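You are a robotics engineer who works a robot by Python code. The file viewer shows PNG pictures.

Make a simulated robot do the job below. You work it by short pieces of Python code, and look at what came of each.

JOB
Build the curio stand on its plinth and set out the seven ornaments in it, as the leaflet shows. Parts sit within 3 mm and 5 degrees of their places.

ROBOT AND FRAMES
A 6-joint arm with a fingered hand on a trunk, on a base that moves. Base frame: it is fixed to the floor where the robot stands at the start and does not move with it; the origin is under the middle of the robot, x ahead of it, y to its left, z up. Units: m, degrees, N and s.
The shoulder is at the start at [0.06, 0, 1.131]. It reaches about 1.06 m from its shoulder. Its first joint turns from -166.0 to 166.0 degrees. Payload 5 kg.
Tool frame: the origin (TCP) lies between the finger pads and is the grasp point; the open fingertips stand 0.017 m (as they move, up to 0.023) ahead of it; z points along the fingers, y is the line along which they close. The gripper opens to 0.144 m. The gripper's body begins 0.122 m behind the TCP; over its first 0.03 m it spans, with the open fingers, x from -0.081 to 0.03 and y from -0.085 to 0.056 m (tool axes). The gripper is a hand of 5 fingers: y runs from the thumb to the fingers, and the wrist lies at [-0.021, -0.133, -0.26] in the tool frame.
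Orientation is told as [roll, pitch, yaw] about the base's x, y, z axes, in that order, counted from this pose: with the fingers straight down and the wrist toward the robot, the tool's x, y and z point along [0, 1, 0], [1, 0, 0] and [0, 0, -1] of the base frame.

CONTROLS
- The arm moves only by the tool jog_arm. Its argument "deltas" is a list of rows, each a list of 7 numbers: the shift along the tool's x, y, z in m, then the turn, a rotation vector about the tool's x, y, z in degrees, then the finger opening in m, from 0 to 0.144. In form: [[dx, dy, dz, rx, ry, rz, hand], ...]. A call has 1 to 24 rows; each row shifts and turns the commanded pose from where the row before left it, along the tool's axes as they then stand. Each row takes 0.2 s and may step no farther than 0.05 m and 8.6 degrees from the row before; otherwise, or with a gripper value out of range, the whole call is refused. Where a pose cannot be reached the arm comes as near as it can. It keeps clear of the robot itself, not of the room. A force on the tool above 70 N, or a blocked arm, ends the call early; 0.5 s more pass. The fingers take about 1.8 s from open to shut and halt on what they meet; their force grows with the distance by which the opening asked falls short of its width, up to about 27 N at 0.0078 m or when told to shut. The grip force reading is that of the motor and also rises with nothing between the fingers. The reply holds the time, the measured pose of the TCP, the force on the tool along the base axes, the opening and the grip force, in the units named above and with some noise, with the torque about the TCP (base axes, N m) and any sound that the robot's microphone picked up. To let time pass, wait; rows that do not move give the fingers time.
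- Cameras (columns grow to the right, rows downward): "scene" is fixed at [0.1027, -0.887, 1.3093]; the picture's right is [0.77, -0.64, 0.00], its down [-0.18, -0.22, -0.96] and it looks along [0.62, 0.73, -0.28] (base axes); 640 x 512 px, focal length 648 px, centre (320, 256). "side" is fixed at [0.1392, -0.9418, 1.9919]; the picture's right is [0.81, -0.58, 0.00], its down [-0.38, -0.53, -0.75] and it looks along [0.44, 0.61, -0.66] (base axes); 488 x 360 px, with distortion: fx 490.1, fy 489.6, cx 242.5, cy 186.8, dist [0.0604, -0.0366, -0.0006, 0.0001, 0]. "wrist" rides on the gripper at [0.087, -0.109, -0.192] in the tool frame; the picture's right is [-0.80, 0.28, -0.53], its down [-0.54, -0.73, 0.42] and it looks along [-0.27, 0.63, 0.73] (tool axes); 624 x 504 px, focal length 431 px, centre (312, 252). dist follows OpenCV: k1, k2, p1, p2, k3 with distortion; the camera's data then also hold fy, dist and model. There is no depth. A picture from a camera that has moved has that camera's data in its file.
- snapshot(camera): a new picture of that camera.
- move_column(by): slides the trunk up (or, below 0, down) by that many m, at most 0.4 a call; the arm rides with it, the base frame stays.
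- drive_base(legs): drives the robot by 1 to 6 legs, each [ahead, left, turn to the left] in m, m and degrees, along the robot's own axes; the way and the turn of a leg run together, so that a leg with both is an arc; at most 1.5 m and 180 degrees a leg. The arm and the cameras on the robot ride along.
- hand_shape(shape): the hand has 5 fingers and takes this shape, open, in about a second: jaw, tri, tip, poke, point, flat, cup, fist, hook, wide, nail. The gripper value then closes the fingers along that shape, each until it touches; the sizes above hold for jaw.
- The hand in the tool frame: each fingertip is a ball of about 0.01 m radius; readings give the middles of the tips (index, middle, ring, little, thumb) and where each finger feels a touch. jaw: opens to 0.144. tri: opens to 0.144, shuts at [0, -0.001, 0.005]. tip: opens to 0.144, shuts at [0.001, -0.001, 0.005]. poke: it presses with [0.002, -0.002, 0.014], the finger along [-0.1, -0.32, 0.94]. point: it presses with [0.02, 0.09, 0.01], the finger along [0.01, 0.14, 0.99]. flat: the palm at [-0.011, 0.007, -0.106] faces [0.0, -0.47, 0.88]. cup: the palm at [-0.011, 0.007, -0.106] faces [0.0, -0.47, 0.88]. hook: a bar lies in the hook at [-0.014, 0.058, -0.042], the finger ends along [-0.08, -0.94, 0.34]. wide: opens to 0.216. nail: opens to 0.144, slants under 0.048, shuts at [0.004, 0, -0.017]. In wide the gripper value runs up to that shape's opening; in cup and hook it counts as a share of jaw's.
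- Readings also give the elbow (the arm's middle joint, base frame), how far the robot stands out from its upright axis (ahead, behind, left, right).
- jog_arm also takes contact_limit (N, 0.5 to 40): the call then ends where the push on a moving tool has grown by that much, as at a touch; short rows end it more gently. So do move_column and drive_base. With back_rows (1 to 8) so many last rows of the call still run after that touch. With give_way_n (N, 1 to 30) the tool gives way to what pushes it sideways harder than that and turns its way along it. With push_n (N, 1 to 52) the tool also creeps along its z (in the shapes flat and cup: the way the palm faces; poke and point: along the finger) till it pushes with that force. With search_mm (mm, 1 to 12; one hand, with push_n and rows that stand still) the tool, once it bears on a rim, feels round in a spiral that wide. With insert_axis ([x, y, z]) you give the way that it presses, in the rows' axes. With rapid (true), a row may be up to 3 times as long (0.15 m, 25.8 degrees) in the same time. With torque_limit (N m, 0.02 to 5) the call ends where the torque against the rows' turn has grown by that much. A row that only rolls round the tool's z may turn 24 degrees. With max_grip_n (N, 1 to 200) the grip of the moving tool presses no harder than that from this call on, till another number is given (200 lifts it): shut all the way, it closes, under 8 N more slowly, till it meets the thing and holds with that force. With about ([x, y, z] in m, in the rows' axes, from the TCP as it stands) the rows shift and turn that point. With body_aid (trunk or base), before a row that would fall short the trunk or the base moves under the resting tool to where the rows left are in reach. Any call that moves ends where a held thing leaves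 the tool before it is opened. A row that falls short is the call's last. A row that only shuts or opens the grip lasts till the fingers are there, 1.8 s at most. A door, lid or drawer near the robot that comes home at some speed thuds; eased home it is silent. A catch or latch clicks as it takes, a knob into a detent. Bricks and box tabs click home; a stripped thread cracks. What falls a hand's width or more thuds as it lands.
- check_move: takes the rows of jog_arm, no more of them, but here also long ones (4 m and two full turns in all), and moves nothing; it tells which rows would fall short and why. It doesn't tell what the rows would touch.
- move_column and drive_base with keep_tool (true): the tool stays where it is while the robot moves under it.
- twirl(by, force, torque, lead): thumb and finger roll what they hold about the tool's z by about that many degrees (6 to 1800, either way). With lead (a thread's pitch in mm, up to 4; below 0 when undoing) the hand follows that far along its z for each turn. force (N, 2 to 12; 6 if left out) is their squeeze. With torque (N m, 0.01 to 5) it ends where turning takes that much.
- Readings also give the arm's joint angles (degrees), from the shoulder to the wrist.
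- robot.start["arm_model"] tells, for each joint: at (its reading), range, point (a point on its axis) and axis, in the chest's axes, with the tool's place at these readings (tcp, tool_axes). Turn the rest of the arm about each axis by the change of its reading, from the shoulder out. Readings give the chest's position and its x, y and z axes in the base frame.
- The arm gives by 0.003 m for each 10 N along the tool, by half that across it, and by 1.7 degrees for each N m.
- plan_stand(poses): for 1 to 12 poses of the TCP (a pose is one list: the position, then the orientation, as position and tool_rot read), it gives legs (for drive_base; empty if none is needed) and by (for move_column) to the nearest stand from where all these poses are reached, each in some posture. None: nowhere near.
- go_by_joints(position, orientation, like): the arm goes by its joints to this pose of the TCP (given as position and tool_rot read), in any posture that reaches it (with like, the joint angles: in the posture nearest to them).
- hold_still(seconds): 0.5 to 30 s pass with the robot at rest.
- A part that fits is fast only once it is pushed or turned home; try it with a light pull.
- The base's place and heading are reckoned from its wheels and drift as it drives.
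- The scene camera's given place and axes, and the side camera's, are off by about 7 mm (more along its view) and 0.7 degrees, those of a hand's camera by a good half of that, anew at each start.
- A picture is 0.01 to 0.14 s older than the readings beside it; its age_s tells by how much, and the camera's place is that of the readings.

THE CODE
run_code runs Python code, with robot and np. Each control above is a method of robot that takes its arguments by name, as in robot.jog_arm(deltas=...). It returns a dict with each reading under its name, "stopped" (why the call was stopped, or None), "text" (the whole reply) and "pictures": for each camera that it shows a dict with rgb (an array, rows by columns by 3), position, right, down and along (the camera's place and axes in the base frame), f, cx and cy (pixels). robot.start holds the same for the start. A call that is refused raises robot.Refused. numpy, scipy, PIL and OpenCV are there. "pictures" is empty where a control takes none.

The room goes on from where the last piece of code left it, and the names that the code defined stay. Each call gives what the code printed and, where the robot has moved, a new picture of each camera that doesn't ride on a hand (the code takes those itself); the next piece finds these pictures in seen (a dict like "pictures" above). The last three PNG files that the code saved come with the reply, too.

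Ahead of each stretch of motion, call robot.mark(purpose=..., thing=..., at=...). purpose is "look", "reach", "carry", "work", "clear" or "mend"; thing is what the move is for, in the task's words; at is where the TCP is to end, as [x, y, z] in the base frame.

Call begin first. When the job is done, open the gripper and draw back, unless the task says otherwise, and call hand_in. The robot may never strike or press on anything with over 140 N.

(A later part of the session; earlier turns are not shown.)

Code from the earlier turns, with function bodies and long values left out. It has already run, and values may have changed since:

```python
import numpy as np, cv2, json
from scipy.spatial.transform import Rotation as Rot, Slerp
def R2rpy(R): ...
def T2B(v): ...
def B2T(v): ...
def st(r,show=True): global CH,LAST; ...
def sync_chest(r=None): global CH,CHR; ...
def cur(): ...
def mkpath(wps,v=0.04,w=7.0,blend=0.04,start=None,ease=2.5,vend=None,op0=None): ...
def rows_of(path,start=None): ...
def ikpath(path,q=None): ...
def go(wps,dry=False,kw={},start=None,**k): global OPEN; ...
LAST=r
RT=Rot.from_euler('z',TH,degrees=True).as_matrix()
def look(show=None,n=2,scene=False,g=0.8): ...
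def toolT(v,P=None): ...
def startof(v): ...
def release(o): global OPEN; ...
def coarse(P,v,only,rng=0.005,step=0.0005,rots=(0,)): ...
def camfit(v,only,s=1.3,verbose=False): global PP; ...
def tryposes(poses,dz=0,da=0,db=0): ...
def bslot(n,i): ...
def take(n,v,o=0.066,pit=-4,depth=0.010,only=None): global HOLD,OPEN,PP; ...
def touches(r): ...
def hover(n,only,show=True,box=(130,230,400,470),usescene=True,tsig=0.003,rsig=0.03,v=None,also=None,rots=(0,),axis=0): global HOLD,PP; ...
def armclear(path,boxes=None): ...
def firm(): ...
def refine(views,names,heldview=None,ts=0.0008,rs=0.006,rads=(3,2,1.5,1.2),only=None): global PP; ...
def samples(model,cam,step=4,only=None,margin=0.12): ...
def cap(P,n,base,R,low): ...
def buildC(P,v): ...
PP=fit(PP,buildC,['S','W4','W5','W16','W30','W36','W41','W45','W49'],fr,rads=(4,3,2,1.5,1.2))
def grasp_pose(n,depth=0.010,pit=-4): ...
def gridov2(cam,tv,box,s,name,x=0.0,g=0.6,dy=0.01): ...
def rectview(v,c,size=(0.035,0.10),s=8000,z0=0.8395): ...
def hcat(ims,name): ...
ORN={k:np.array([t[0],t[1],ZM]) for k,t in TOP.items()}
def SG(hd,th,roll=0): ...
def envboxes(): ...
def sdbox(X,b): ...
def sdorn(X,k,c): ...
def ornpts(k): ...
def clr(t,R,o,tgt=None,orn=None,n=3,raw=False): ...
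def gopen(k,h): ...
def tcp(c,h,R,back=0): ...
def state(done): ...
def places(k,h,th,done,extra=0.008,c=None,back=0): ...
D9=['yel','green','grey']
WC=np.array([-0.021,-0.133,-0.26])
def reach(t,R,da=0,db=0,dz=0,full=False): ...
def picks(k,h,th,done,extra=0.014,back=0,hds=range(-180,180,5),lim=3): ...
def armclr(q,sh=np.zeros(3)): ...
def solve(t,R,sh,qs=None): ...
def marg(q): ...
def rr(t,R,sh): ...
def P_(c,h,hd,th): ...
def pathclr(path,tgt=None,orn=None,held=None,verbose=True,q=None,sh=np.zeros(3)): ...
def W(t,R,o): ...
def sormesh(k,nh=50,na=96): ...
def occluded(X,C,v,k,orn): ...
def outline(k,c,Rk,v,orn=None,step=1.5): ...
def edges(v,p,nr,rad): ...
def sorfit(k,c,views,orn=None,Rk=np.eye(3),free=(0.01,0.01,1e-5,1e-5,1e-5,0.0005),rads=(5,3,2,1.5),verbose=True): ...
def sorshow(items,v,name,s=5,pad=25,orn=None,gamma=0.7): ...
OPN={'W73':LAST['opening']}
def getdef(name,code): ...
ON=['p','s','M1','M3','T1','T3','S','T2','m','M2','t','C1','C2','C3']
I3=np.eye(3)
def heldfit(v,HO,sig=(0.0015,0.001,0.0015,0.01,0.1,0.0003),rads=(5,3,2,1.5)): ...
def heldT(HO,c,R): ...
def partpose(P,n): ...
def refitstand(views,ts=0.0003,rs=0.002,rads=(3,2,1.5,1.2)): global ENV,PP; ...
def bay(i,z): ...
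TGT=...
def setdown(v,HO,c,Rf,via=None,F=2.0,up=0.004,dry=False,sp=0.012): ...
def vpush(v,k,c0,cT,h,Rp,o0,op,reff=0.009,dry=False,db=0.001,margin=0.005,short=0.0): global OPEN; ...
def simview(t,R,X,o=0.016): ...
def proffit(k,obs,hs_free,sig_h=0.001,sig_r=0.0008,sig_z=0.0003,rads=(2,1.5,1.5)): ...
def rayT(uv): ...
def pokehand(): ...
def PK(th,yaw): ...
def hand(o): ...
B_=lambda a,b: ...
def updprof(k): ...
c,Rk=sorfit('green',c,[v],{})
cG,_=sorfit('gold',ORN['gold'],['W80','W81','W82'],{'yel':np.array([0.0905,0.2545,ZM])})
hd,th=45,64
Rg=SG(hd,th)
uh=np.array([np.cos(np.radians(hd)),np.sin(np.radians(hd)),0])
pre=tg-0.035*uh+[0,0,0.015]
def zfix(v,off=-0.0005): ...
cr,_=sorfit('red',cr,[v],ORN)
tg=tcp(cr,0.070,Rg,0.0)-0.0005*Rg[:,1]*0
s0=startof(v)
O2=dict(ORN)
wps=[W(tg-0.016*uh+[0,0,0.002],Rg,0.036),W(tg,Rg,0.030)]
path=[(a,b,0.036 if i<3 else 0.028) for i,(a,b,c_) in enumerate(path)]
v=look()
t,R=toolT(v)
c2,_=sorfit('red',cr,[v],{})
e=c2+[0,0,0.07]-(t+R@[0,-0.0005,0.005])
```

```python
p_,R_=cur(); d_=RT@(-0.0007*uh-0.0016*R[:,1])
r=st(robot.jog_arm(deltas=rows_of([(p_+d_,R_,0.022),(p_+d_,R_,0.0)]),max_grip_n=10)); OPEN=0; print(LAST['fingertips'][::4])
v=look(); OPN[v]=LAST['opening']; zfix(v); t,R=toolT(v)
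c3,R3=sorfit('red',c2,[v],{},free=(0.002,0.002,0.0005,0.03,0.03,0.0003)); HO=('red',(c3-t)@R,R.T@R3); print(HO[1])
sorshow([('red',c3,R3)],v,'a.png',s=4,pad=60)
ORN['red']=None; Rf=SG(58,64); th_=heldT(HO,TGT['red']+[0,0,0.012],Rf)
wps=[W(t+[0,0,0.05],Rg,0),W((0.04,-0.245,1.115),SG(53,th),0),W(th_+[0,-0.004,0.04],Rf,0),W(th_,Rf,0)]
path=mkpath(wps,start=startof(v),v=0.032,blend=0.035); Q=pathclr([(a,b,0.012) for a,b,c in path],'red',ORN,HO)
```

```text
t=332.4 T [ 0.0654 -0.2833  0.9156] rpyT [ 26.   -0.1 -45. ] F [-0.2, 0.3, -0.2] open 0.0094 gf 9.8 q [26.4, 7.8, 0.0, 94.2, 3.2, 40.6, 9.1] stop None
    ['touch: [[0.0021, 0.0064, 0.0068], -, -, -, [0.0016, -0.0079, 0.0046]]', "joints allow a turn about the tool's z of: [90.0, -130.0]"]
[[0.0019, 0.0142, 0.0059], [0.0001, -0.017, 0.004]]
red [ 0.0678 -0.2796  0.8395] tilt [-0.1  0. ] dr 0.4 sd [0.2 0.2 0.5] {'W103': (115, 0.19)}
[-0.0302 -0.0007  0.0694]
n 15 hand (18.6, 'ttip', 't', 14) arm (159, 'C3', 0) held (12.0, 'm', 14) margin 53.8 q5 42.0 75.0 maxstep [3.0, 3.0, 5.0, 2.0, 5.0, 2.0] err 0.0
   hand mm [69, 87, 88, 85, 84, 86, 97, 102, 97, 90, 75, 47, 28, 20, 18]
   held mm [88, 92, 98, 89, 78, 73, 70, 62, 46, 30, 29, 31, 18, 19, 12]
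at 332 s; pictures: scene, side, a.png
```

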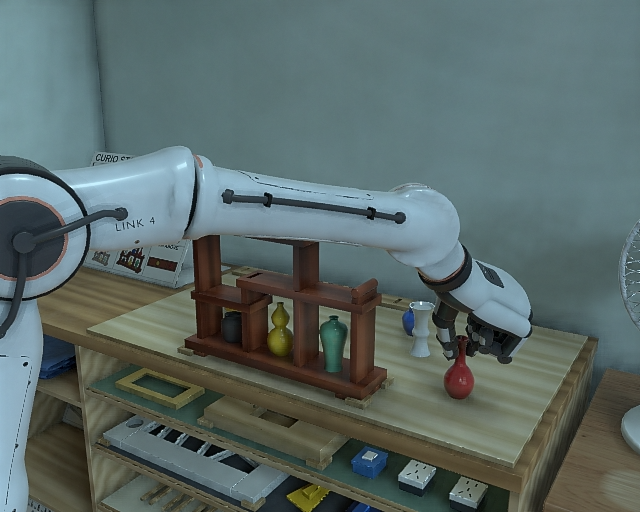

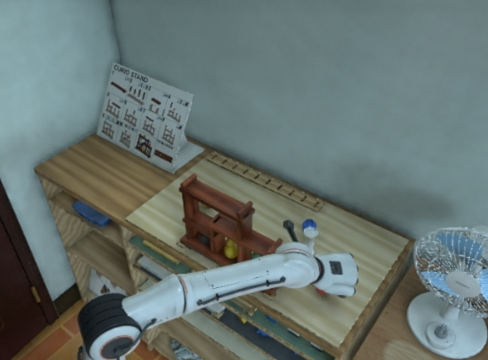

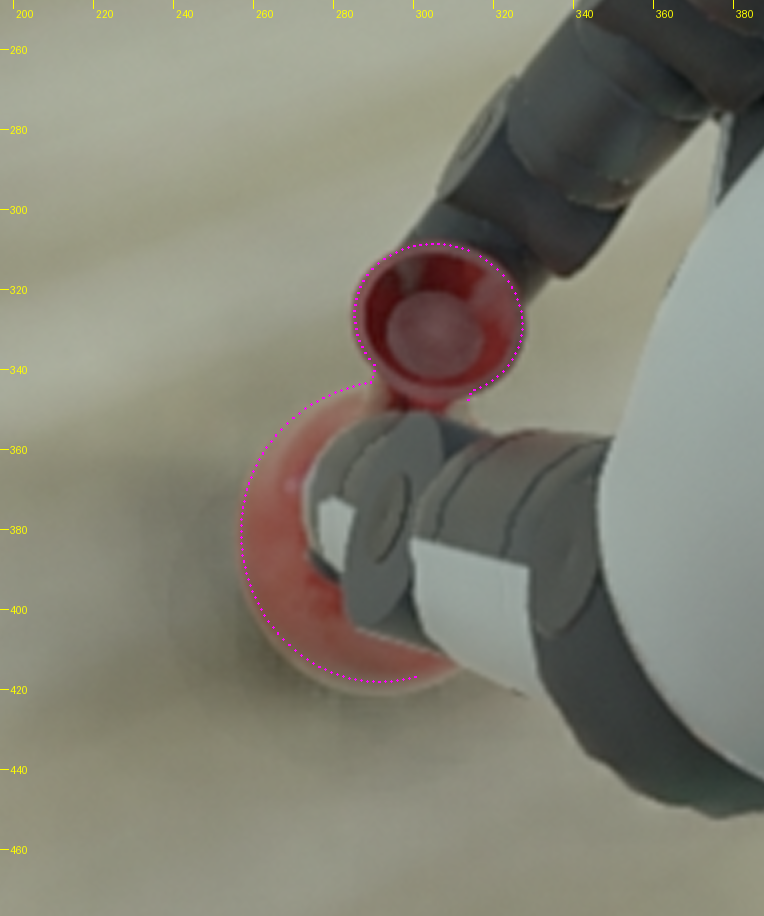

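```python
robot.mark(purpose='carry',thing='red vase',at=list(T2B(heldT(HO,TGT['red'],Rf))))
go(wps,start=startof(v),v=0.032,blend=0.035)
v=look(show='w.png',scene=True); OPN[v]=LAST['opening']; camfit(v,ON,verbose=2); t,R=toolT(v); print(t,th_,R2rpy(R))
c,Rk=sorfit('red',t+R@HO[1],[v,'S'+v[1:]],{},R@HO[2],free=(0.003,0.003,0.001,0.06,0.06,0.0003)); print(c-TGT['red'])
sorshow([('red',c,Rk)],v,'a.png',s=4,pad=60); sorshow([('red',c,Rk)],'S'+v[1:],'b.png',s=8,pad=30)
```

```text
t=335.8 T [ 0.0019 -0.1032  1.0752] rpyT [ 25.9   0.  -32.2] F [0.6, -1.7, -0.7] open 0.0095 gf 10.3 q [12.1, -7.0, 0.0, 88.1, -9.5, 65.0, 9.6] stop None
    ['touch: [[0.0009, 0.006, 0.0069], -, -, -, [-0.0003, -0.0078, 0.0051]]', "joints allow a turn about the tool's z of: [80.0, -130.0]"]
{'W104': (430, 0.22)}
W104_0=-0.0013(0.0002); W104_1=-0.0011(0.0001); W104_2=-0.0004(0.0001); W104_3=0.0005(0.0005); W104_4=-0.0012(0.0007); W104_5=-0.0024(0.0007)
[ 0.001  -0.1037  1.0735] [ 0.0011 -0.1047  1.0752] [ 26.0232   0.0058 -32.2609]
red [ 0.001  -0.1009  0.9989] tilt [0.  0.4] dr 0.3 sd [0.1 0.1 0.2] {'W104': (115, 0.21), 'S104': (74, 0.16)}
[-0.0013  0.0007  0.0113]
at 336 s; pictures: scene, side, w.png, a.png, b.png
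```

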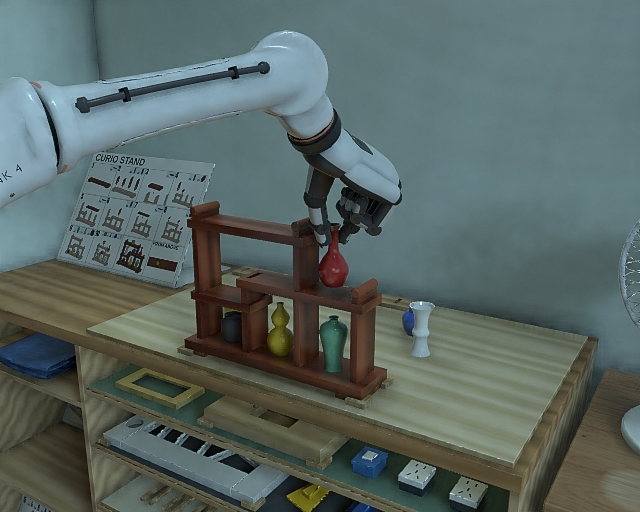

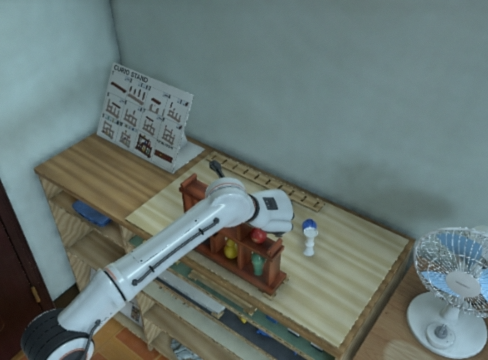

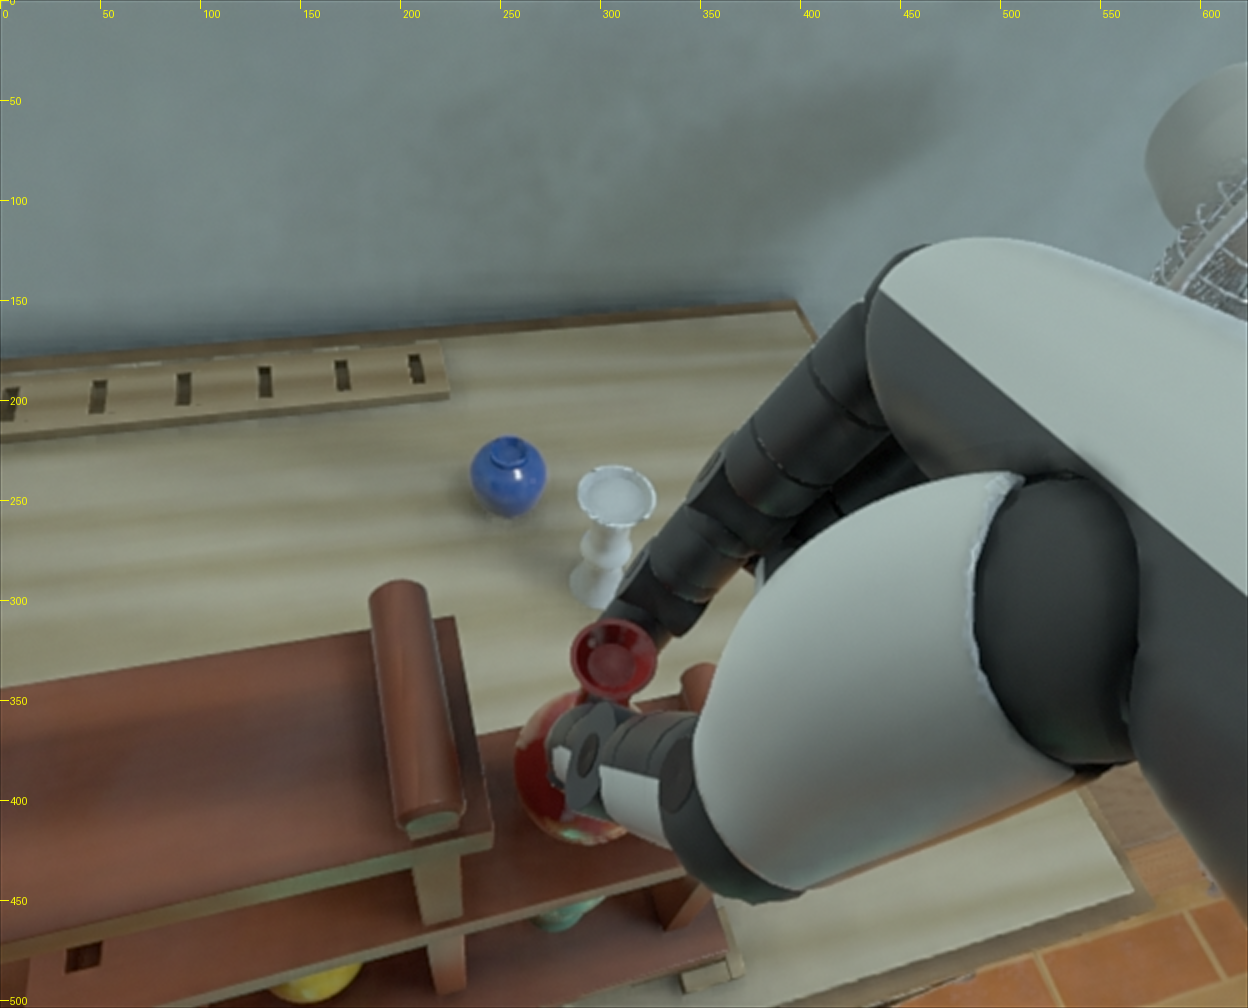

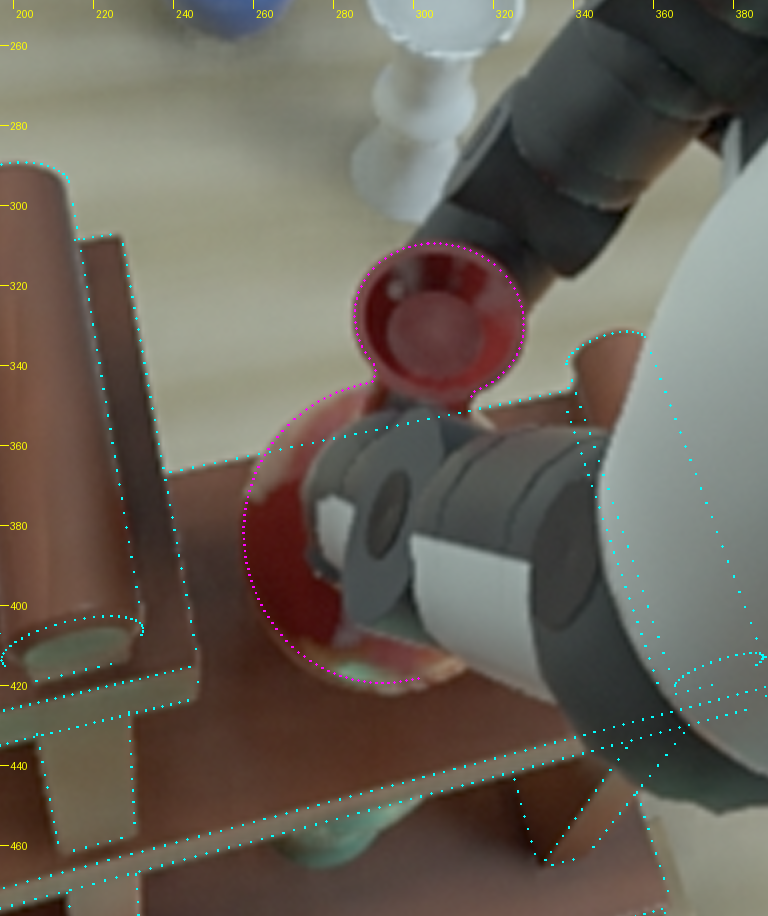

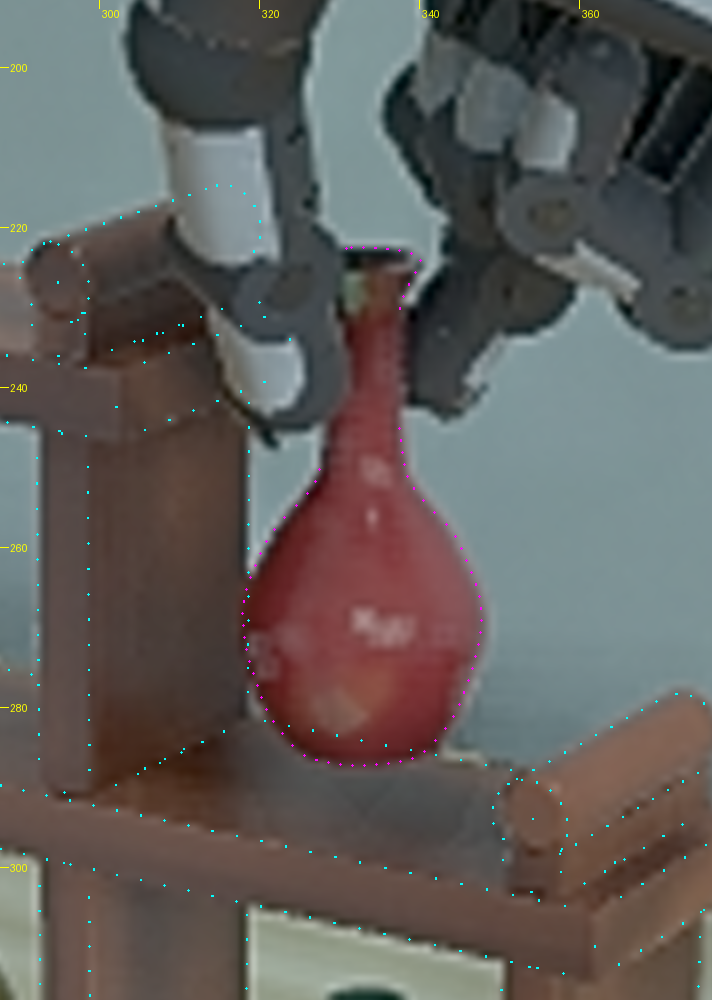

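```python
HO=('red',(c-t)@R,R.T@I3); Rf=R.copy()
setdown(v,HO,TGT['red']+[0.0002,0,0],Rf,up=0.004,sp=0.005)
v=look(scene=True); OPN[v]=LAST['opening']; camfit(v,ON); t,R=toolT(v); print(t,heldT(HO,TGT['red'],Rf))
c,Rk=sorfit('red',t+R@HO[1],[v,'S'+v[1:]],{},R@HO[2],free=(0.003,0.003,0.001,0.06,0.06,0.0003)); print((c-TGT['red'])*1000)
# plan: away from red and on to the white vase
ORN['red']=c*[1,1,0]+[0,0,TGT['red'][2]]
ORN['white']=sorfit('white',ORN['white'],['W104','W74','S104'],{})[0]; ORN['blue']=sorfit('blue',ORN['blue'],['W104','W76','W80'],{})[0]
print(picks('white',0.057,25,D9+['red'],hds=range(30,100,10)))
for th in (22,25,28):
  for h in (0.055,0.058): print(th,h,places('white',h,th,D9+['red']))
```

```text
n 5 hand (18.5, 'ttip', 't', 0) arm (215, 'C2.c', 4) held (0.8, 'm', 4) margin 56.8 q5 63.0 64.0 maxstep [0.0, 0.0, 1.0, 0.0, 1.0, 0.0] err 0.0
   hand mm [18, 18, 19, 19, 19]
   held mm [9, 5, 4, 2, 0]
t=337.4 T [ 0.0024 -0.1052  1.0625] rpyT [ 25.9   0.1 -32.2] F [-0.2, 0.2, -0.9] open 0.011 gf 9.7 q [12.2, -6.9, 0.0, 89.7, -8.6, 63.1, 9.8] stop None
    ['touch: [[0.0008, 0.0053, 0.0061], -, -, -, [0.0009, -0.0078, 0.0038]]', "joints allow a turn about the tool's z of: [80.0, -130.0]"]
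[ 0.0038 -0.1049  1.0617] [ 0.0023 -0.1044  1.0621]
red [ 0.0026 -0.1009  0.9871] tilt [ 1.3 -0.6] dr 0.4 sd [0.2 0.1 0.3] {'W105': (112, 0.21), 'S105': (72, 0.42)}
[ 0.244   0.6918 -0.4817]
white [ 0.1743 -0.1715  0.8395] tilt [-0. -0.] dr -0.3 sd [0. 0. 0.] {'W104': (72, 0.63), 'W74': (186, 0.09), 'S104': (89, 0.34)}
blue [ 0.2463 -0.1284  0.8395] tilt [ 0. -0.] dr -0.0 sd [0.2 0.2 0. ] {'W104': (72, 0.34), 'W76': (61, 0.19), 'W80': (74, 0.26)}
[(40, 13, 'lit-mat'), (50, 13, 'lit-mat'), (60, 13, 'lit-mat'), (70, 13, 'lit-mat'), (80, 13, 'lit-mat'), (90, 13, 'lit-mat')]
22 0.055 (8.1, 20, [(8.1, 'ttip', 'T2'), (9.9, 'mid', 'm')])
22 0.058 (8.1, 20, [(8.1, 'ttip', 'T2'), (10.3, 'ring', 'm')])
25 0.055 (7.9, 20, [(7.9, 'ttip', 'T2'), (10.2, 'index', 't')])
25 0.058 (7.8, 20, [(7.8, 'index', 't'), (7.9, 'ttip', 'T2')])
28 0.055 (6.5, 20, [(6.5, 'index', 't'), (7.7, 'ttip', 'T2')])
28 0.058 (4.6, 15, [(4.6, 'ttip', 'T2'), (7.3, 'index', 't')])
at 337 s; pictures: scene, side
```

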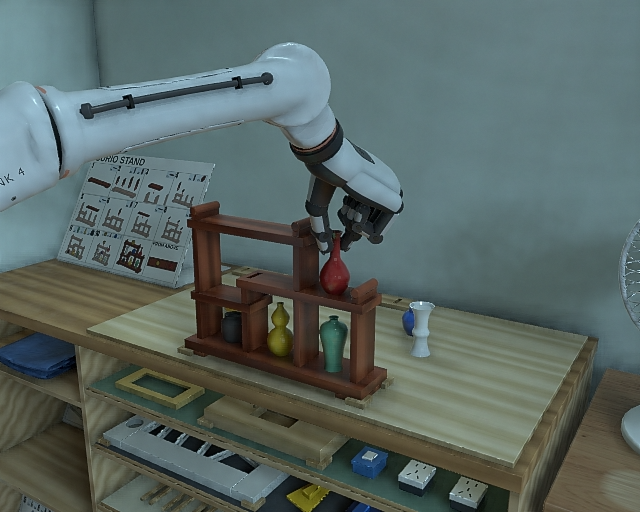

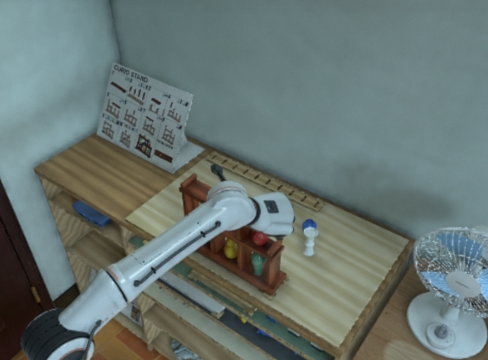

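```python
p_,R_=cur(); r=st(robot.jog_arm(deltas=rows_of([(p_+[0,0,-0.0005*i],R_,0.0) for i in (1,2,3,4)]),contact_limit=1.5))
t=B2T(LAST['position'])
Rg=SG(55,25); uh=np.array([np.cos(np.radians(55)),np.sin(np.radians(55)),0]); tg=tcp(ORN['white'],0.056,Rg,0.001); pre=tg-0.045*uh+[0,0,0.008]
u58=np.array([np.cos(np.radians(58)),np.sin(np.radians(58)),0])
wpsA=[W(t-0.04*u58+[0,0,0.012],Rf,0.032),W((0.03,-0.235,1.07),SG(58,50),0.036),W((0.115,-0.26,0.95),SG(56,28),0.04),W(pre,Rg,0.042)]
path=mkpath(wpsA,v=0.03,w=6,blend=0.03,op0=0.032); Q=pathclr(path,None,ORN); print(Q[-1].round())
Hw=('white',(ORN['white']-tg)@Rg,Rg.T); O2=dict(ORN); O2['white']=None; Rw=SG(20,25); u20=np.array([np.cos(np.radians(20)),np.sin(np.radians(20)),0])
tw=heldT(Hw,TGT['white']+[0,0,0.008],Rw); hv=tw-0.072*u20
wps=[W(tg+[0,0,0.06],Rg,0.022),W((0.14,-0.13,1.19),SG(48,25),0.022),W((-0.01,0.06,1.2),SG(22,25),0.022),W(hv+[-0.008,0.0,0.16],Rw,0.022),W(hv,Rw,0.022)]
path=mkpath(wps,start=(T2B(tg),RT@Rg),v=0.03,blend=0.04,op0=0.022); Q=pathclr(path,'white',O2,Hw,q=Q[-1,:6]); print(Q[::2,3:6].round().T)
print([round(np.hypot(*(B2T(p+R_@WC)[:2]-[-0.628,-0.063])),3) for p,R_,o in path[::2]])
print(robot.check_move(deltas=rows_of([(T2B(w[0]),w[1],0.03) for w in wpsA+[W(tg,Rg,0)]]+path[1::2])).get('would fall short'))
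```

```text
t=338.6 T [ 0.0032 -0.1052  1.0618] rpyT [ 25.9   0.1 -32.2] F [-0.4, 0.2, 0.3] open 0.0116 gf 10.1 q [12.3, -7.1, 0.0, 89.9, -8.6, 63.0, 9.8] stop stopped in row 4: the force on the tool changed by as much as was asked; the commanded pose now lies on the row's line, as far along as the tool got
    ['touch: [[0.0013, 0.0056, 0.0064], -, -, -, [0.0018, -0.0074, 0.0035]]', "joints allow a turn about the tool's z of: [80.0, -130.0]", "stopped in row 4: the force on the tool changed by as much as was asked; the commanded pose now lies on the row's line, as far along as the tool got"]
n 15 hand (9.3, 'ttip', 'red', 0) arm (113, 'mat', 14) held None margin 48.7 q5 49.0 65.0 maxstep [5.0, 3.0, 3.0, 8.0, 3.0, 6.0] err 0.0
   hand mm [9, 20, 31, 46, 51, 60, 59, 55, 57, 66, 76, 58, 38, 25, 20]
[ 31.  21.  98.  79.  49. -50.   0.]
n 28 hand (21.4, 'little', 'mat', 0) arm (96, 'm', 0) held (19.5, 't', 25) margin 15.3 q5 31.0 74.0 maxstep [8.0, 5.0, 5.0, 19.0, 10.0, 20.0] err 0.0
   hand mm [21, 42, 52, 50, 55, 71, 80, 86, 100, 114, 115, 102, 86, 72, 68, 59, 60, 72, 91, 98, 91, 80, 57, 34, 23, 27, 33, 28]
   held mm [46, 44, 52, 68, 89, 113, 110, 111, 121, 119, 110, 94, 73, 58, 49, 50, 61, 69, 67, 60, 49, 37, 26, 28, 27, 19, 21, 22]
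[[ 82.  74.  67.  57.  46.  35.  18. -16. -51. -74. -83. -87. -90. -94.]
 [ 44.  44.  42.  41.  42.  43.  34.  32.  43.  62.  72.  72.  68.  65.]
 [-48. -38. -26. -12.   1.  14.  38.  75. 106. 120. 124. 132. 142. 151.]]
[np.float64(0.599), np.float64(0.597), np.float64(0.581), np.float64(0.563), np.float64(0.546), np.float64(0.523), np.float64(0.467), np.float64(0.417), np.float64(0.385), np.float64(0.371), np.float64(0.338), np.float64(0.328), np.float64(0.331), np.float64(0.333)]
None
at 339 s; pictures: scene, side
```

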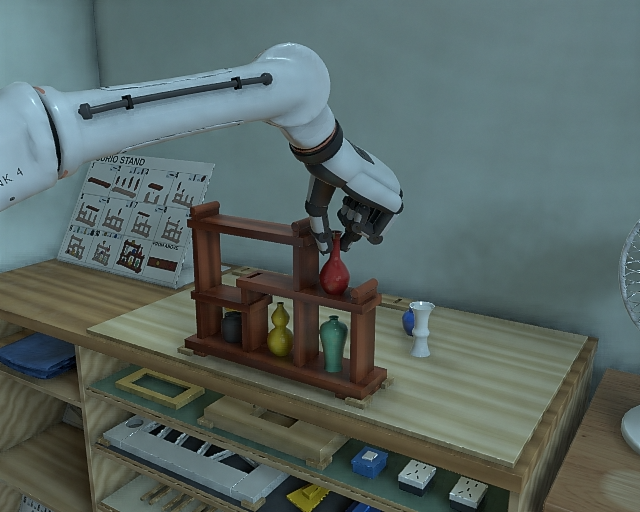

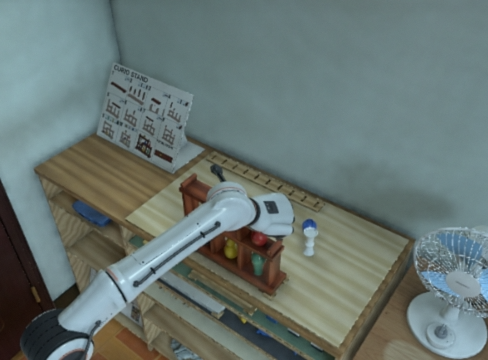

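```python
robot.mark(purpose='clear',thing='red vase',at=list(T2B(t-0.04*u58+[0,0,0.012])))
r=release(0.032)
path=mkpath(wpsA,v=0.032,w=6.5,blend=0.03); path=[(a,b,0.032 if i<5 else 0.042) for i,(a,b,c_) in enumerate(path)]; pathclr(path,None,ORN)
rows=rows_of(path); assert not robot.check_move(deltas=rows).get('would fall short')
robot.mark(purpose='reach',thing='white vase',at=list(T2B(tg)))
r=st(robot.jog_arm(deltas=rows)); OPEN=0.042; sync_chest()
v=look(show='w.png',scene=True); OPN[v]=LAST['opening']; zfix(v); t,R=toolT(v); print(t,pre)
cw,_=sorfit('white',ORN['white'],[v],{},rads=(8,5,3,2,1.5)); sorshow([('white',cw,I3)],v,'a.png',s=4,pad=40)
for s_ in 'SD': print((sorfit('red',ORN['red'],[s_+v[1:]],{})[0]-TGT['red'])*1000)
```

```text
t=340.3 T [ 0.0038 -0.105   1.0616] rpyT [ 25.9   0.1 -32.2] F [0.7, -0.4, -0.1] open 0.0325 gf 0.2 q [12.2, -7.0, 0.0, 89.9, -8.6, 63.0, 9.9] stop None
    ['mean force: [-0.12, -0.04, -0.02]', "joints allow a turn about the tool's z of: [80.0, -130.0]"]
n 14 hand (9.1, 'ttip', 'red', 0) arm (113, 'mat', 13) held None margin 48.7 q5 49.0 65.0 maxstep [5.0, 4.0, 2.0, 9.0, 3.0, 6.0] err 0.0
   hand mm [9, 20, 33, 47, 55, 59, 55, 55, 61, 73, 61, 39, 25, 20]
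t=343.6 T [ 0.1451 -0.2157  0.9062] rpyT [ 64.6  -0.1 -35. ] F [-0.4, -0.8, 0.5] open 0.041 gf 0.1 q [30.8, 20.4, 0.0, 98.0, 78.4, 49.1, -49.8] stop None
    ["joints allow a turn about the tool's z of: [110.0, -110.0]"]
[ 0.147  -0.2144  0.9057] [ 0.1453 -0.2128  0.9056]
white [ 0.176  -0.1691  0.8395] tilt [ 0. -0.] dr -0.0 sd [0.1 0.1 0. ] {'W106': (134, 0.22)}
red [ 0.0024 -0.1021  0.9876] tilt [-0.  0.] dr 0.2 sd [1.2 0.8 0. ] {'S106': (48, 0.12)}
[ 0.1087 -0.5364 -0.    ]
red [ 0.0032 -0.1019  0.9876] tilt [-0.  0.] dr -0.3 sd [0.8 0.6 0. ] {'D106': (46, 0.16)}
[ 0.8634 -0.3338 -0.    ]
at 344 s; pictures: scene, side, w.png, a.png
```

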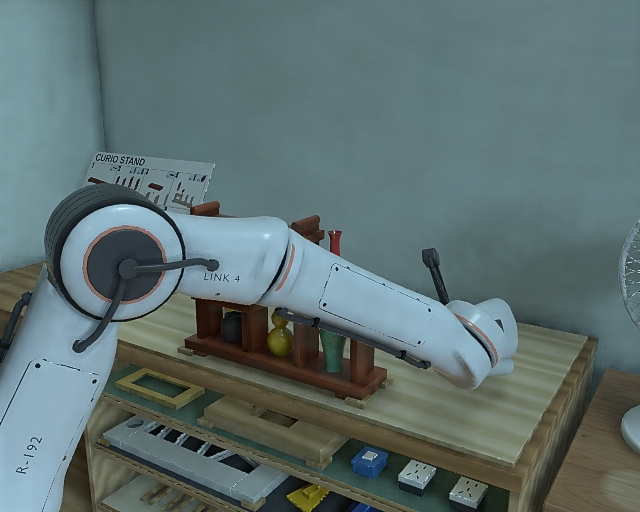

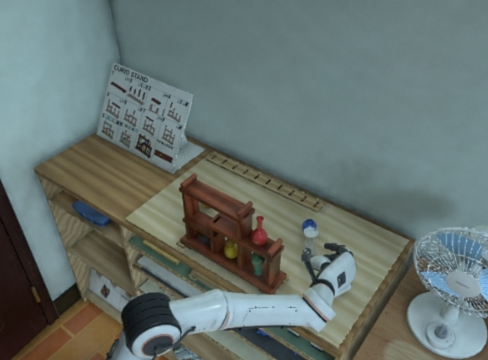

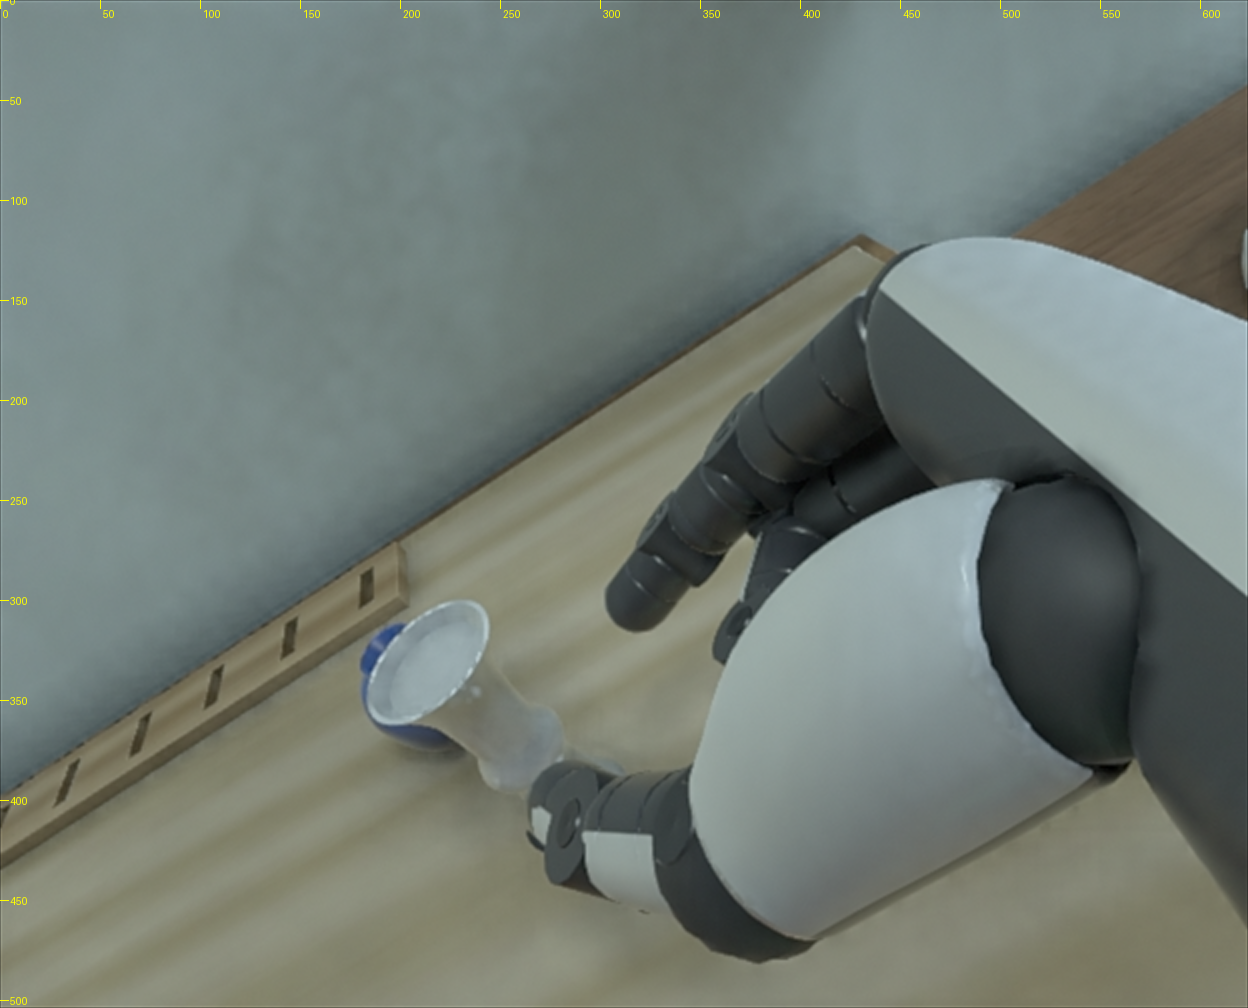

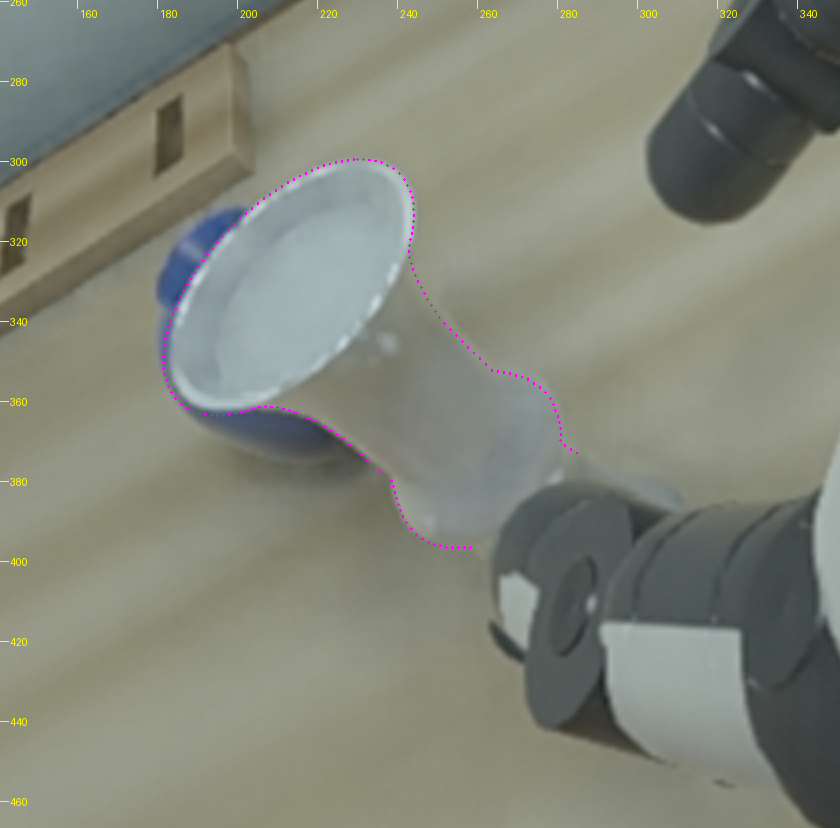

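```python
ORN['red']=np.array([0.0026,-0.1018,TGT['red'][2]])
tg=tcp(cw,0.056,Rg,0.001)+0.0003*Rg[:,1]; s0=startof(v); O2=dict(ORN); O2['white']=cw
wps=[W(tg-0.018*uh+[0,0,0.001],Rg,0.042),W(tg,Rg,0.042)]
path=mkpath(wps,start=s0,v=0.016,blend=0.01); path=[(a,b,0.042 if i<3 else 0.036) for i,(a,b,c_) in enumerate(path)]; pathclr(path,None,O2)
r=st(robot.jog_arm(deltas=rows_of(path,s0))); OPEN=0.036
v=look(); OPN[v]=LAST['opening']; zfix(v); t,R=toolT(v); c2,_=sorfit('white',cw,[v],{}); e=c2+[0,0,0.056]-(t+R@[0,-0.0005,0.005]); print('stem from pinch: fwd %.1f right %.1f up %.1f'%(e@uh*1000,e@R[:,1]*1000,e[2]*1000),LAST['fingertips'][::4])
sorshow([('white',c2,I3)],v,'a.png',s=4,pad=60)
```

```text
n 6 hand (7.2, 'ttip', 'white', 5) arm (93, 'm', 5) held None margin 48.9 q5 44.0 49.0 maxstep [1.0, 0.0, 0.0, 1.0, 1.0, 0.0] err 0.0
   hand mm [20, 18, 14, 9, 7, 7]
t=345.1 T [ 0.1714 -0.1742  0.8987] rpyT [ 65.3   0.2 -35. ] F [0.3, -0.9, -0.4] open 0.035 gf 0.2 q [25.8, 21.5, 0.0, 98.0, 83.9, 44.3, -50.0] stop None
    ["joints allow a turn about the tool's z of: [110.0, -120.0]"]
white [ 0.1769 -0.1709  0.8395] tilt [-0.  0.] dr -0.2 sd [0.1 0.1 0. ] {'W107': (134, 0.16)}
stem from pinch: fwd 0.9 right 2.8 up -0.6 [[-0.0003, 0.028, 0.0066], [0.0, -0.0286, 0.004]]
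at 345 s; pictures: scene, side, a.png
```

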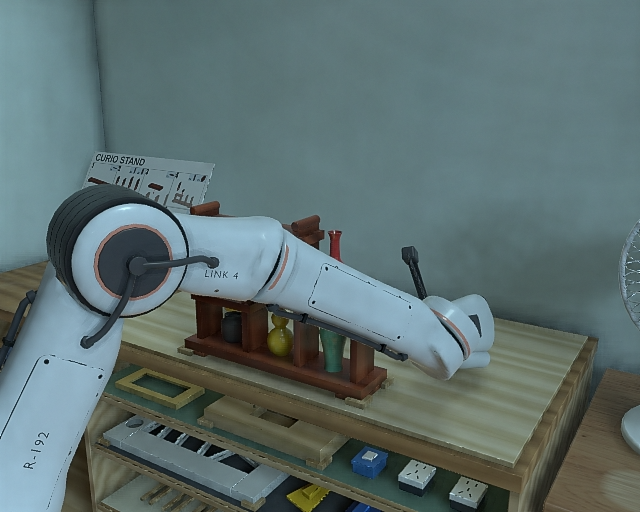

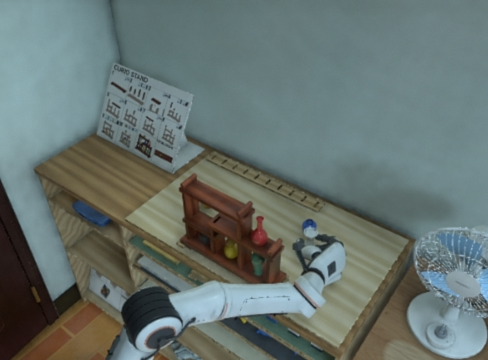

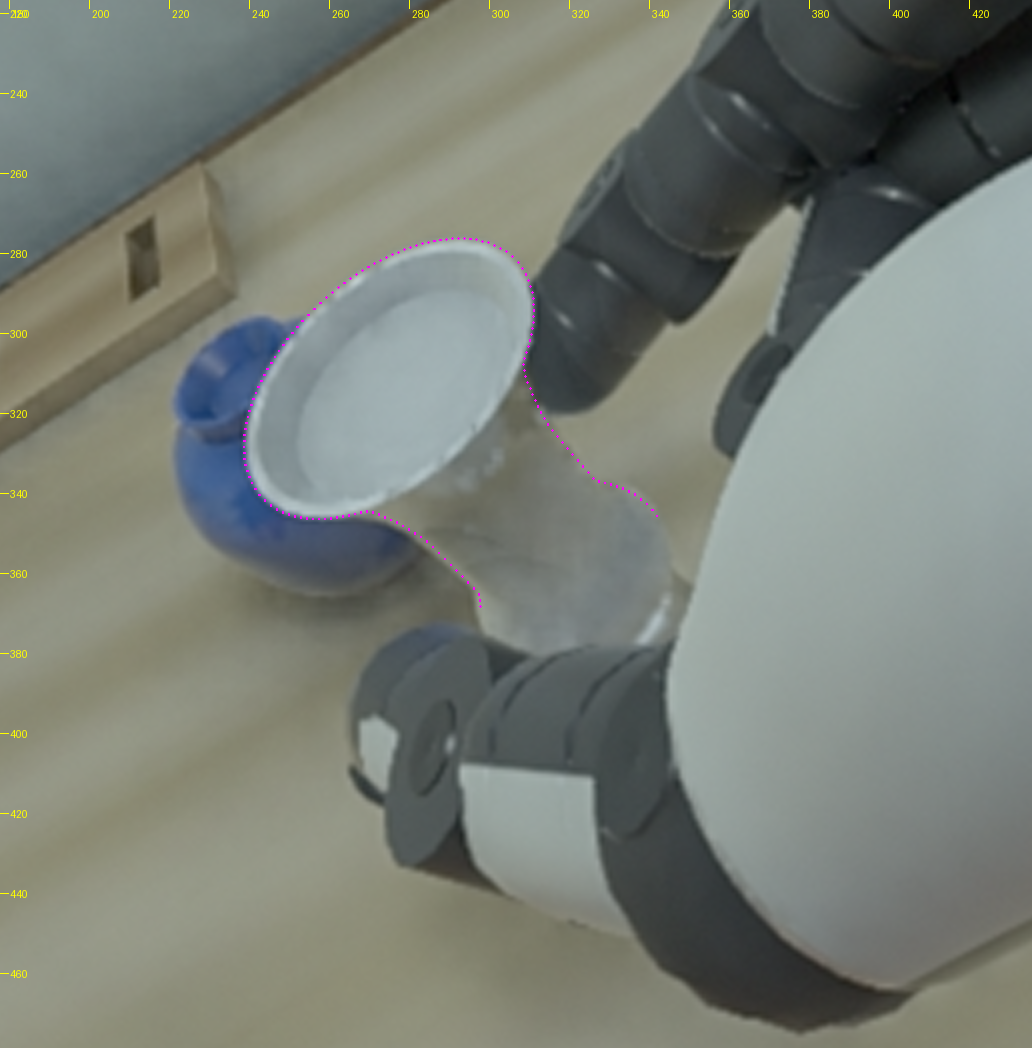

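```python
p_,R_=cur(); d_=RT@(0.0004*uh+0.0025*R[:,1])
r=st(robot.jog_arm(deltas=rows_of([(p_+d_,R_,0.032),(p_+d_,R_,0.0)]),max_grip_n=10)); OPEN=0; print(LAST['fingertips'][::4])
v=look(); OPN[v]=LAST['opening']; zfix(v); t,R=toolT(v)
c3,R3=sorfit('white',c2,[v],{},free=(0.002,0.002,0.0005,0.03,0.03,0.0003)); c4,_=sorfit('white',c2,[v],{}); HO=('white',(c4-t)@R,R.T@I3); print(HO[1])
sorshow([('white',c4,I3)],v,'a.png',s=4,pad=60)
ORN['white']=None
for hd in (15,18,21,24): Rw=SG(hd,25); print(hd,clr(heldT(HO,TGT['white'],Rw),Rw,LAST['opening']+0.008,'white',ORN),clr(heldT(HO,TGT['white']+[0,0,0.005],Rw),Rw,LAST['opening'],'white',ORN,n=1))
Rw=SG(20,25); tw=heldT(HO,TGT['white']+[0,0,0.008],Rw); hv=tw-0.066*u20
wps=[W(t+[0,0,0.06],Rg,0),W((0.14,-0.13,1.19),SG(48,25),0),W((-0.01,0.06,1.2),SG(22,25),0),W(hv+[-0.014,0.0,0.16],Rw,0),W(hv+[-0.01,0,0.03],Rw,0),W(hv,Rw,0)]
path=mkpath(wps,start=startof(v),v=0.032,blend=0.04); Q=pathclr([(a,b,0.02) for a,b,c_ in path],'white',ORN,HO)
```

```text
t=346.8 T [ 0.1738 -0.1754  0.8971] rpyT [ 65.3   0.2 -35. ] F [-0.2, 0.7, 0.4] open 0.0207 gf 9.8 q [25.8, 21.9, 0.0, 97.4, 83.7, 44.3, -49.7] stop None
    ['touch: [[0.0008, 0.0125, 0.0048], -, -, -, [0.0007, -0.0114, 0.0041]]', "joints allow a turn about the tool's z of: [110.0, -120.0]"]
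[[0.001, 0.0191, 0.0051], [-0.0003, -0.0201, 0.0041]]
white [ 0.1764 -0.1708  0.8391] tilt [-0.3  0.1] dr -0.4 sd [0.6 0.3 0.4] {'W108': (127, 0.1)}
white [ 0.1755 -0.1708  0.8395] tilt [-0.  0.] dr -0.4 sd [0.1 0.1 0. ] {'W108': (126, 0.12)}
[-0.0504 -0.0009  0.0271]
15 [(4.7, 'ttip', 'T2'), (9.5, 'itip', 'm'), (12.5, 'index', 't')] [(7.7, 'ttip', 'T2')]
18 [(6.7, 'ttip', 'T2'), (9.8, 'itip', 'm'), (10.7, 'index', 't')] [(6.7, 'index', 't')]
21 [(8.3, 'ttip', 'T2'), (8.7, 'ring', 'm'), (8.8, 'index', 't')] [(4.8, 'index', 't')]
24 [(5.7, 'ring', 'm'), (6.7, 'index', 't'), (9.9, 'ttip', 'T2')] [(2.9, 'index', 't')]
n 27 hand (20.6, 'little', 'mat', 0) arm (93, 'm', 0) held (17.6, 's', 26) margin 16.1 q5 31.0 74.0 maxstep [8.0, 5.0, 5.0, 20.0, 10.0, 20.0] err 0.0
   hand mm [20, 42, 54, 52, 58, 76, 81, 89, 105, 116, 110, 94, 78, 69, 62, 58, 66, 85, 99, 91, 81, 59, 34, 23, 27, 29, 21]
   held mm [45, 42, 52, 70, 93, 112, 109, 113, 120, 116, 103, 84, 64, 52, 48, 56, 70, 69, 63, 52, 40, 28, 30, 29, 20, 18, 17]
at 347 s; pictures: scene, side, a.png
```

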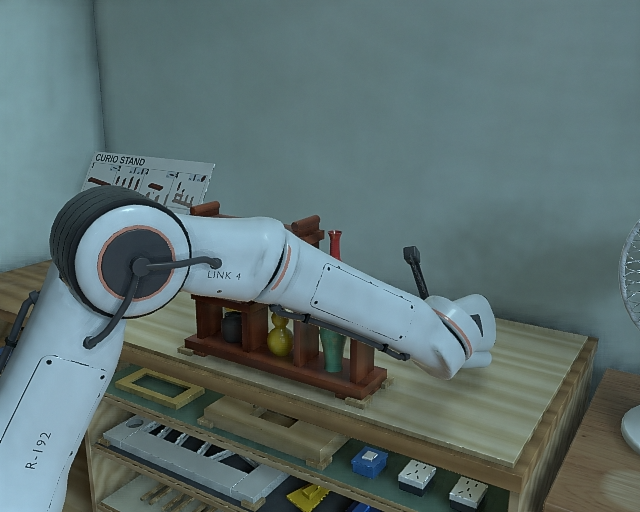

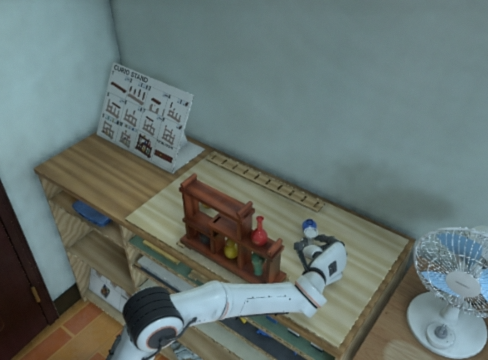

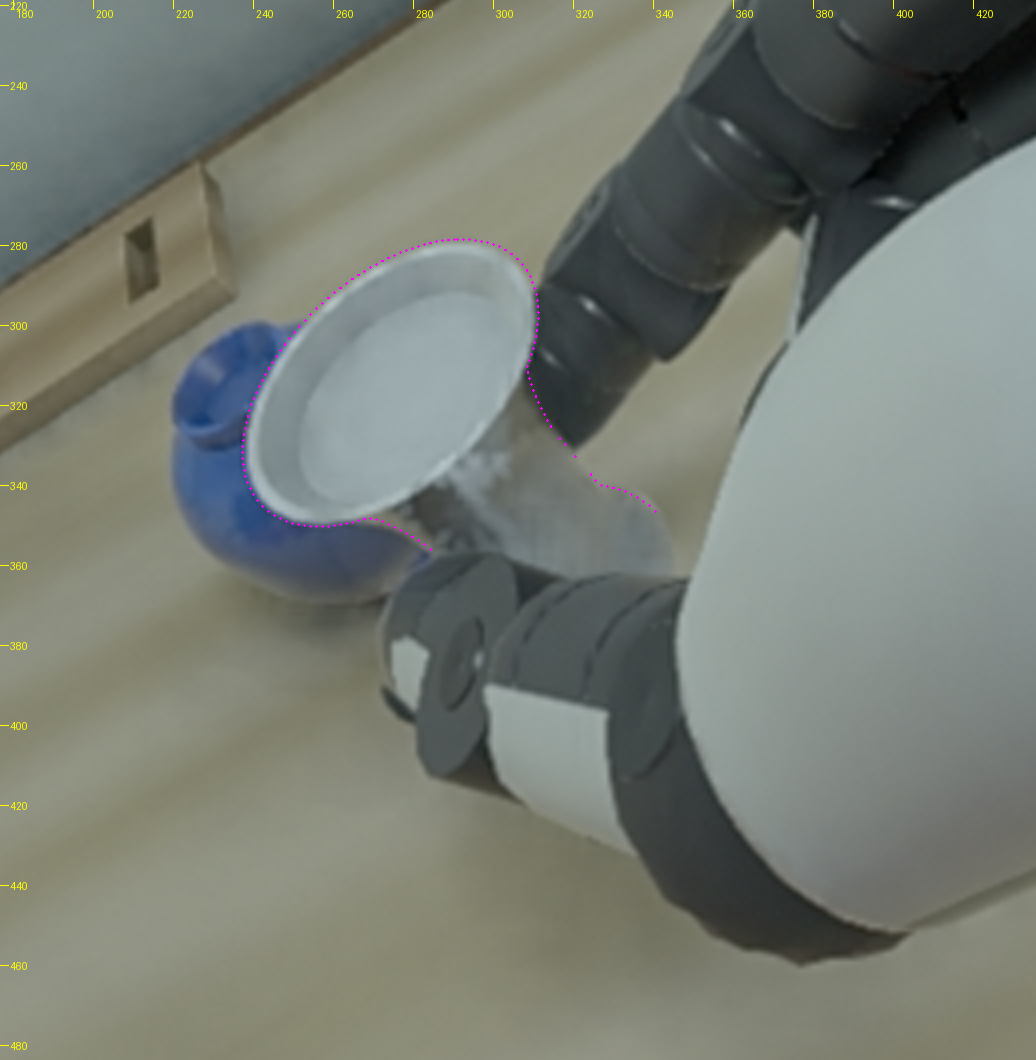

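```python
def retime(wps,start=None,v=0.045,w=7.5,dq=16,blend=0.04,ease=2.5,vend=None,nmax=24,op=0.0):
    s=start or cur(); P=[(s[0],s[1],op)]+mkpath(wps,start=s,v=0.005,w=1.0,blend=blend,ease=0.01); Q=ikpath(P)[:,:6]
    c=np.array([max(np.linalg.norm(P[i+1][0]-P[i][0])/v,np.degrees(Rot.from_matrix(P[i+1][1]@P[i][1].T).magnitude())/w,np.abs(Q[i+1]-Q[i]).max()/dq,1e-6) for i in range(len(P)-1)])
    S=np.r_[0,np.cumsum(c)]; n=1
    while True:
        k=np.arange(n)+0.5; wt=np.minimum(1,np.minimum(k/ease+0.1,(n-k)/(vend or ease)+0.05))
        if wt.sum()>=S[-1] or n>=nmax: break
        n+=1
    ss=np.minimum(np.cumsum(wt)/wt.sum()*S[-1],S[-1]); sl=Slerp(S,Rot.from_matrix([p[1] for p in P])); X=np.array([p[0] for p in P])
    print('rows',n,'pace %.2f'%(S[-1]/wt.sum()))
    return [(np.array([np.interp(x,S,X[:,j]) for j in range(3)]),sl(x).as_matrix(),op) for x in ss]
def run(path,start=None,**kw):
    global OPEN
    rows=rows_of(path,start); c=robot.check_move(deltas=rows); assert not c.get('would fall short'),c['text']
    r=st(robot.jog_arm(deltas=rows,**kw)); sync_chest(); OPEN=path[-1][2]; return r
s0=startof(v); path=retime(wps,s0,v=0.042,dq=17); Q=pathclr([(a,b,0.02) for a,b,c_ in path],'white',ORN,HO)
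robot.mark(purpose='carry',thing='white vase',at=list(T2B(heldT(HO,TGT['white'],Rw))))
run(path,s0)
v=look(show='w.png',scene=True); OPN[v]=LAST['opening']; camfit(v,ON,verbose=2); t,R=toolT(v); print(t,hv,R2rpy(R))
H2,c,Rk=heldfit(v,HO); print(HO[1],H2[1]); sorshow([('white',c,Rk)],v,'a.png',s=4,pad=70)
```

```text
rows 22 pace 0.98
n 22 hand (21.9, 'itip', 'm', 21) arm (94, 'm', 0) held (17.6, 's', 21) margin 16.1 q5 31.0 73.0 maxstep [10.0, 6.0, 7.0, 17.0, 13.0, 17.0] err 0.0
   hand mm [23, 52, 53, 58, 81, 85, 103, 116, 97, 80, 70, 67, 59, 60, 79, 99, 86, 57, 27, 24, 31, 21]
   held mm [44, 44, 63, 92, 111, 110, 120, 112, 87, 65, 54, 48, 50, 63, 70, 62, 45, 28, 29, 22, 18, 17]
t=352.4 T [-0.0618  0.0755  1.0158] rpyT [ 64.9   0.  -69.9] F [0.6, 0.7, -1.6] open 0.0207 gf 9.8 q [-37.5, -24.6, 0.0, 130.3, -94.0, 64.0, 152.7] stop None
    ['touch: [[0.0011, 0.0123, 0.0043], -, -, -, [0.0011, -0.0115, 0.0043]]', "joints allow a turn about the tool's z of: [200.0, -20.0]"]
{'W109': (688, 0.28)}
W109_0=-0.0000(0.0001); W109_1=0.0017(0.0002); W109_2=-0.0021(0.0001); W109_3=-0.0023(0.0004); W109_4=0.0011(0.0005); W109_5=-0.0017(0.0007)
[-0.0611  0.0747  1.0151] [-0.0622  0.0739  1.0127] [ 65.071   -0.0596 -70.0013]
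white [-0.0579  0.0759  0.9565] tilt [1.1 0.1] dr -0.3 sd [1.  0.3 0.7] {'W109': (116, 0.29)}
[-0.0504 -0.0009  0.0271] [-0.0517 -0.      0.0278]
at 352 s; pictures: scene, side, w.png, a.png
```

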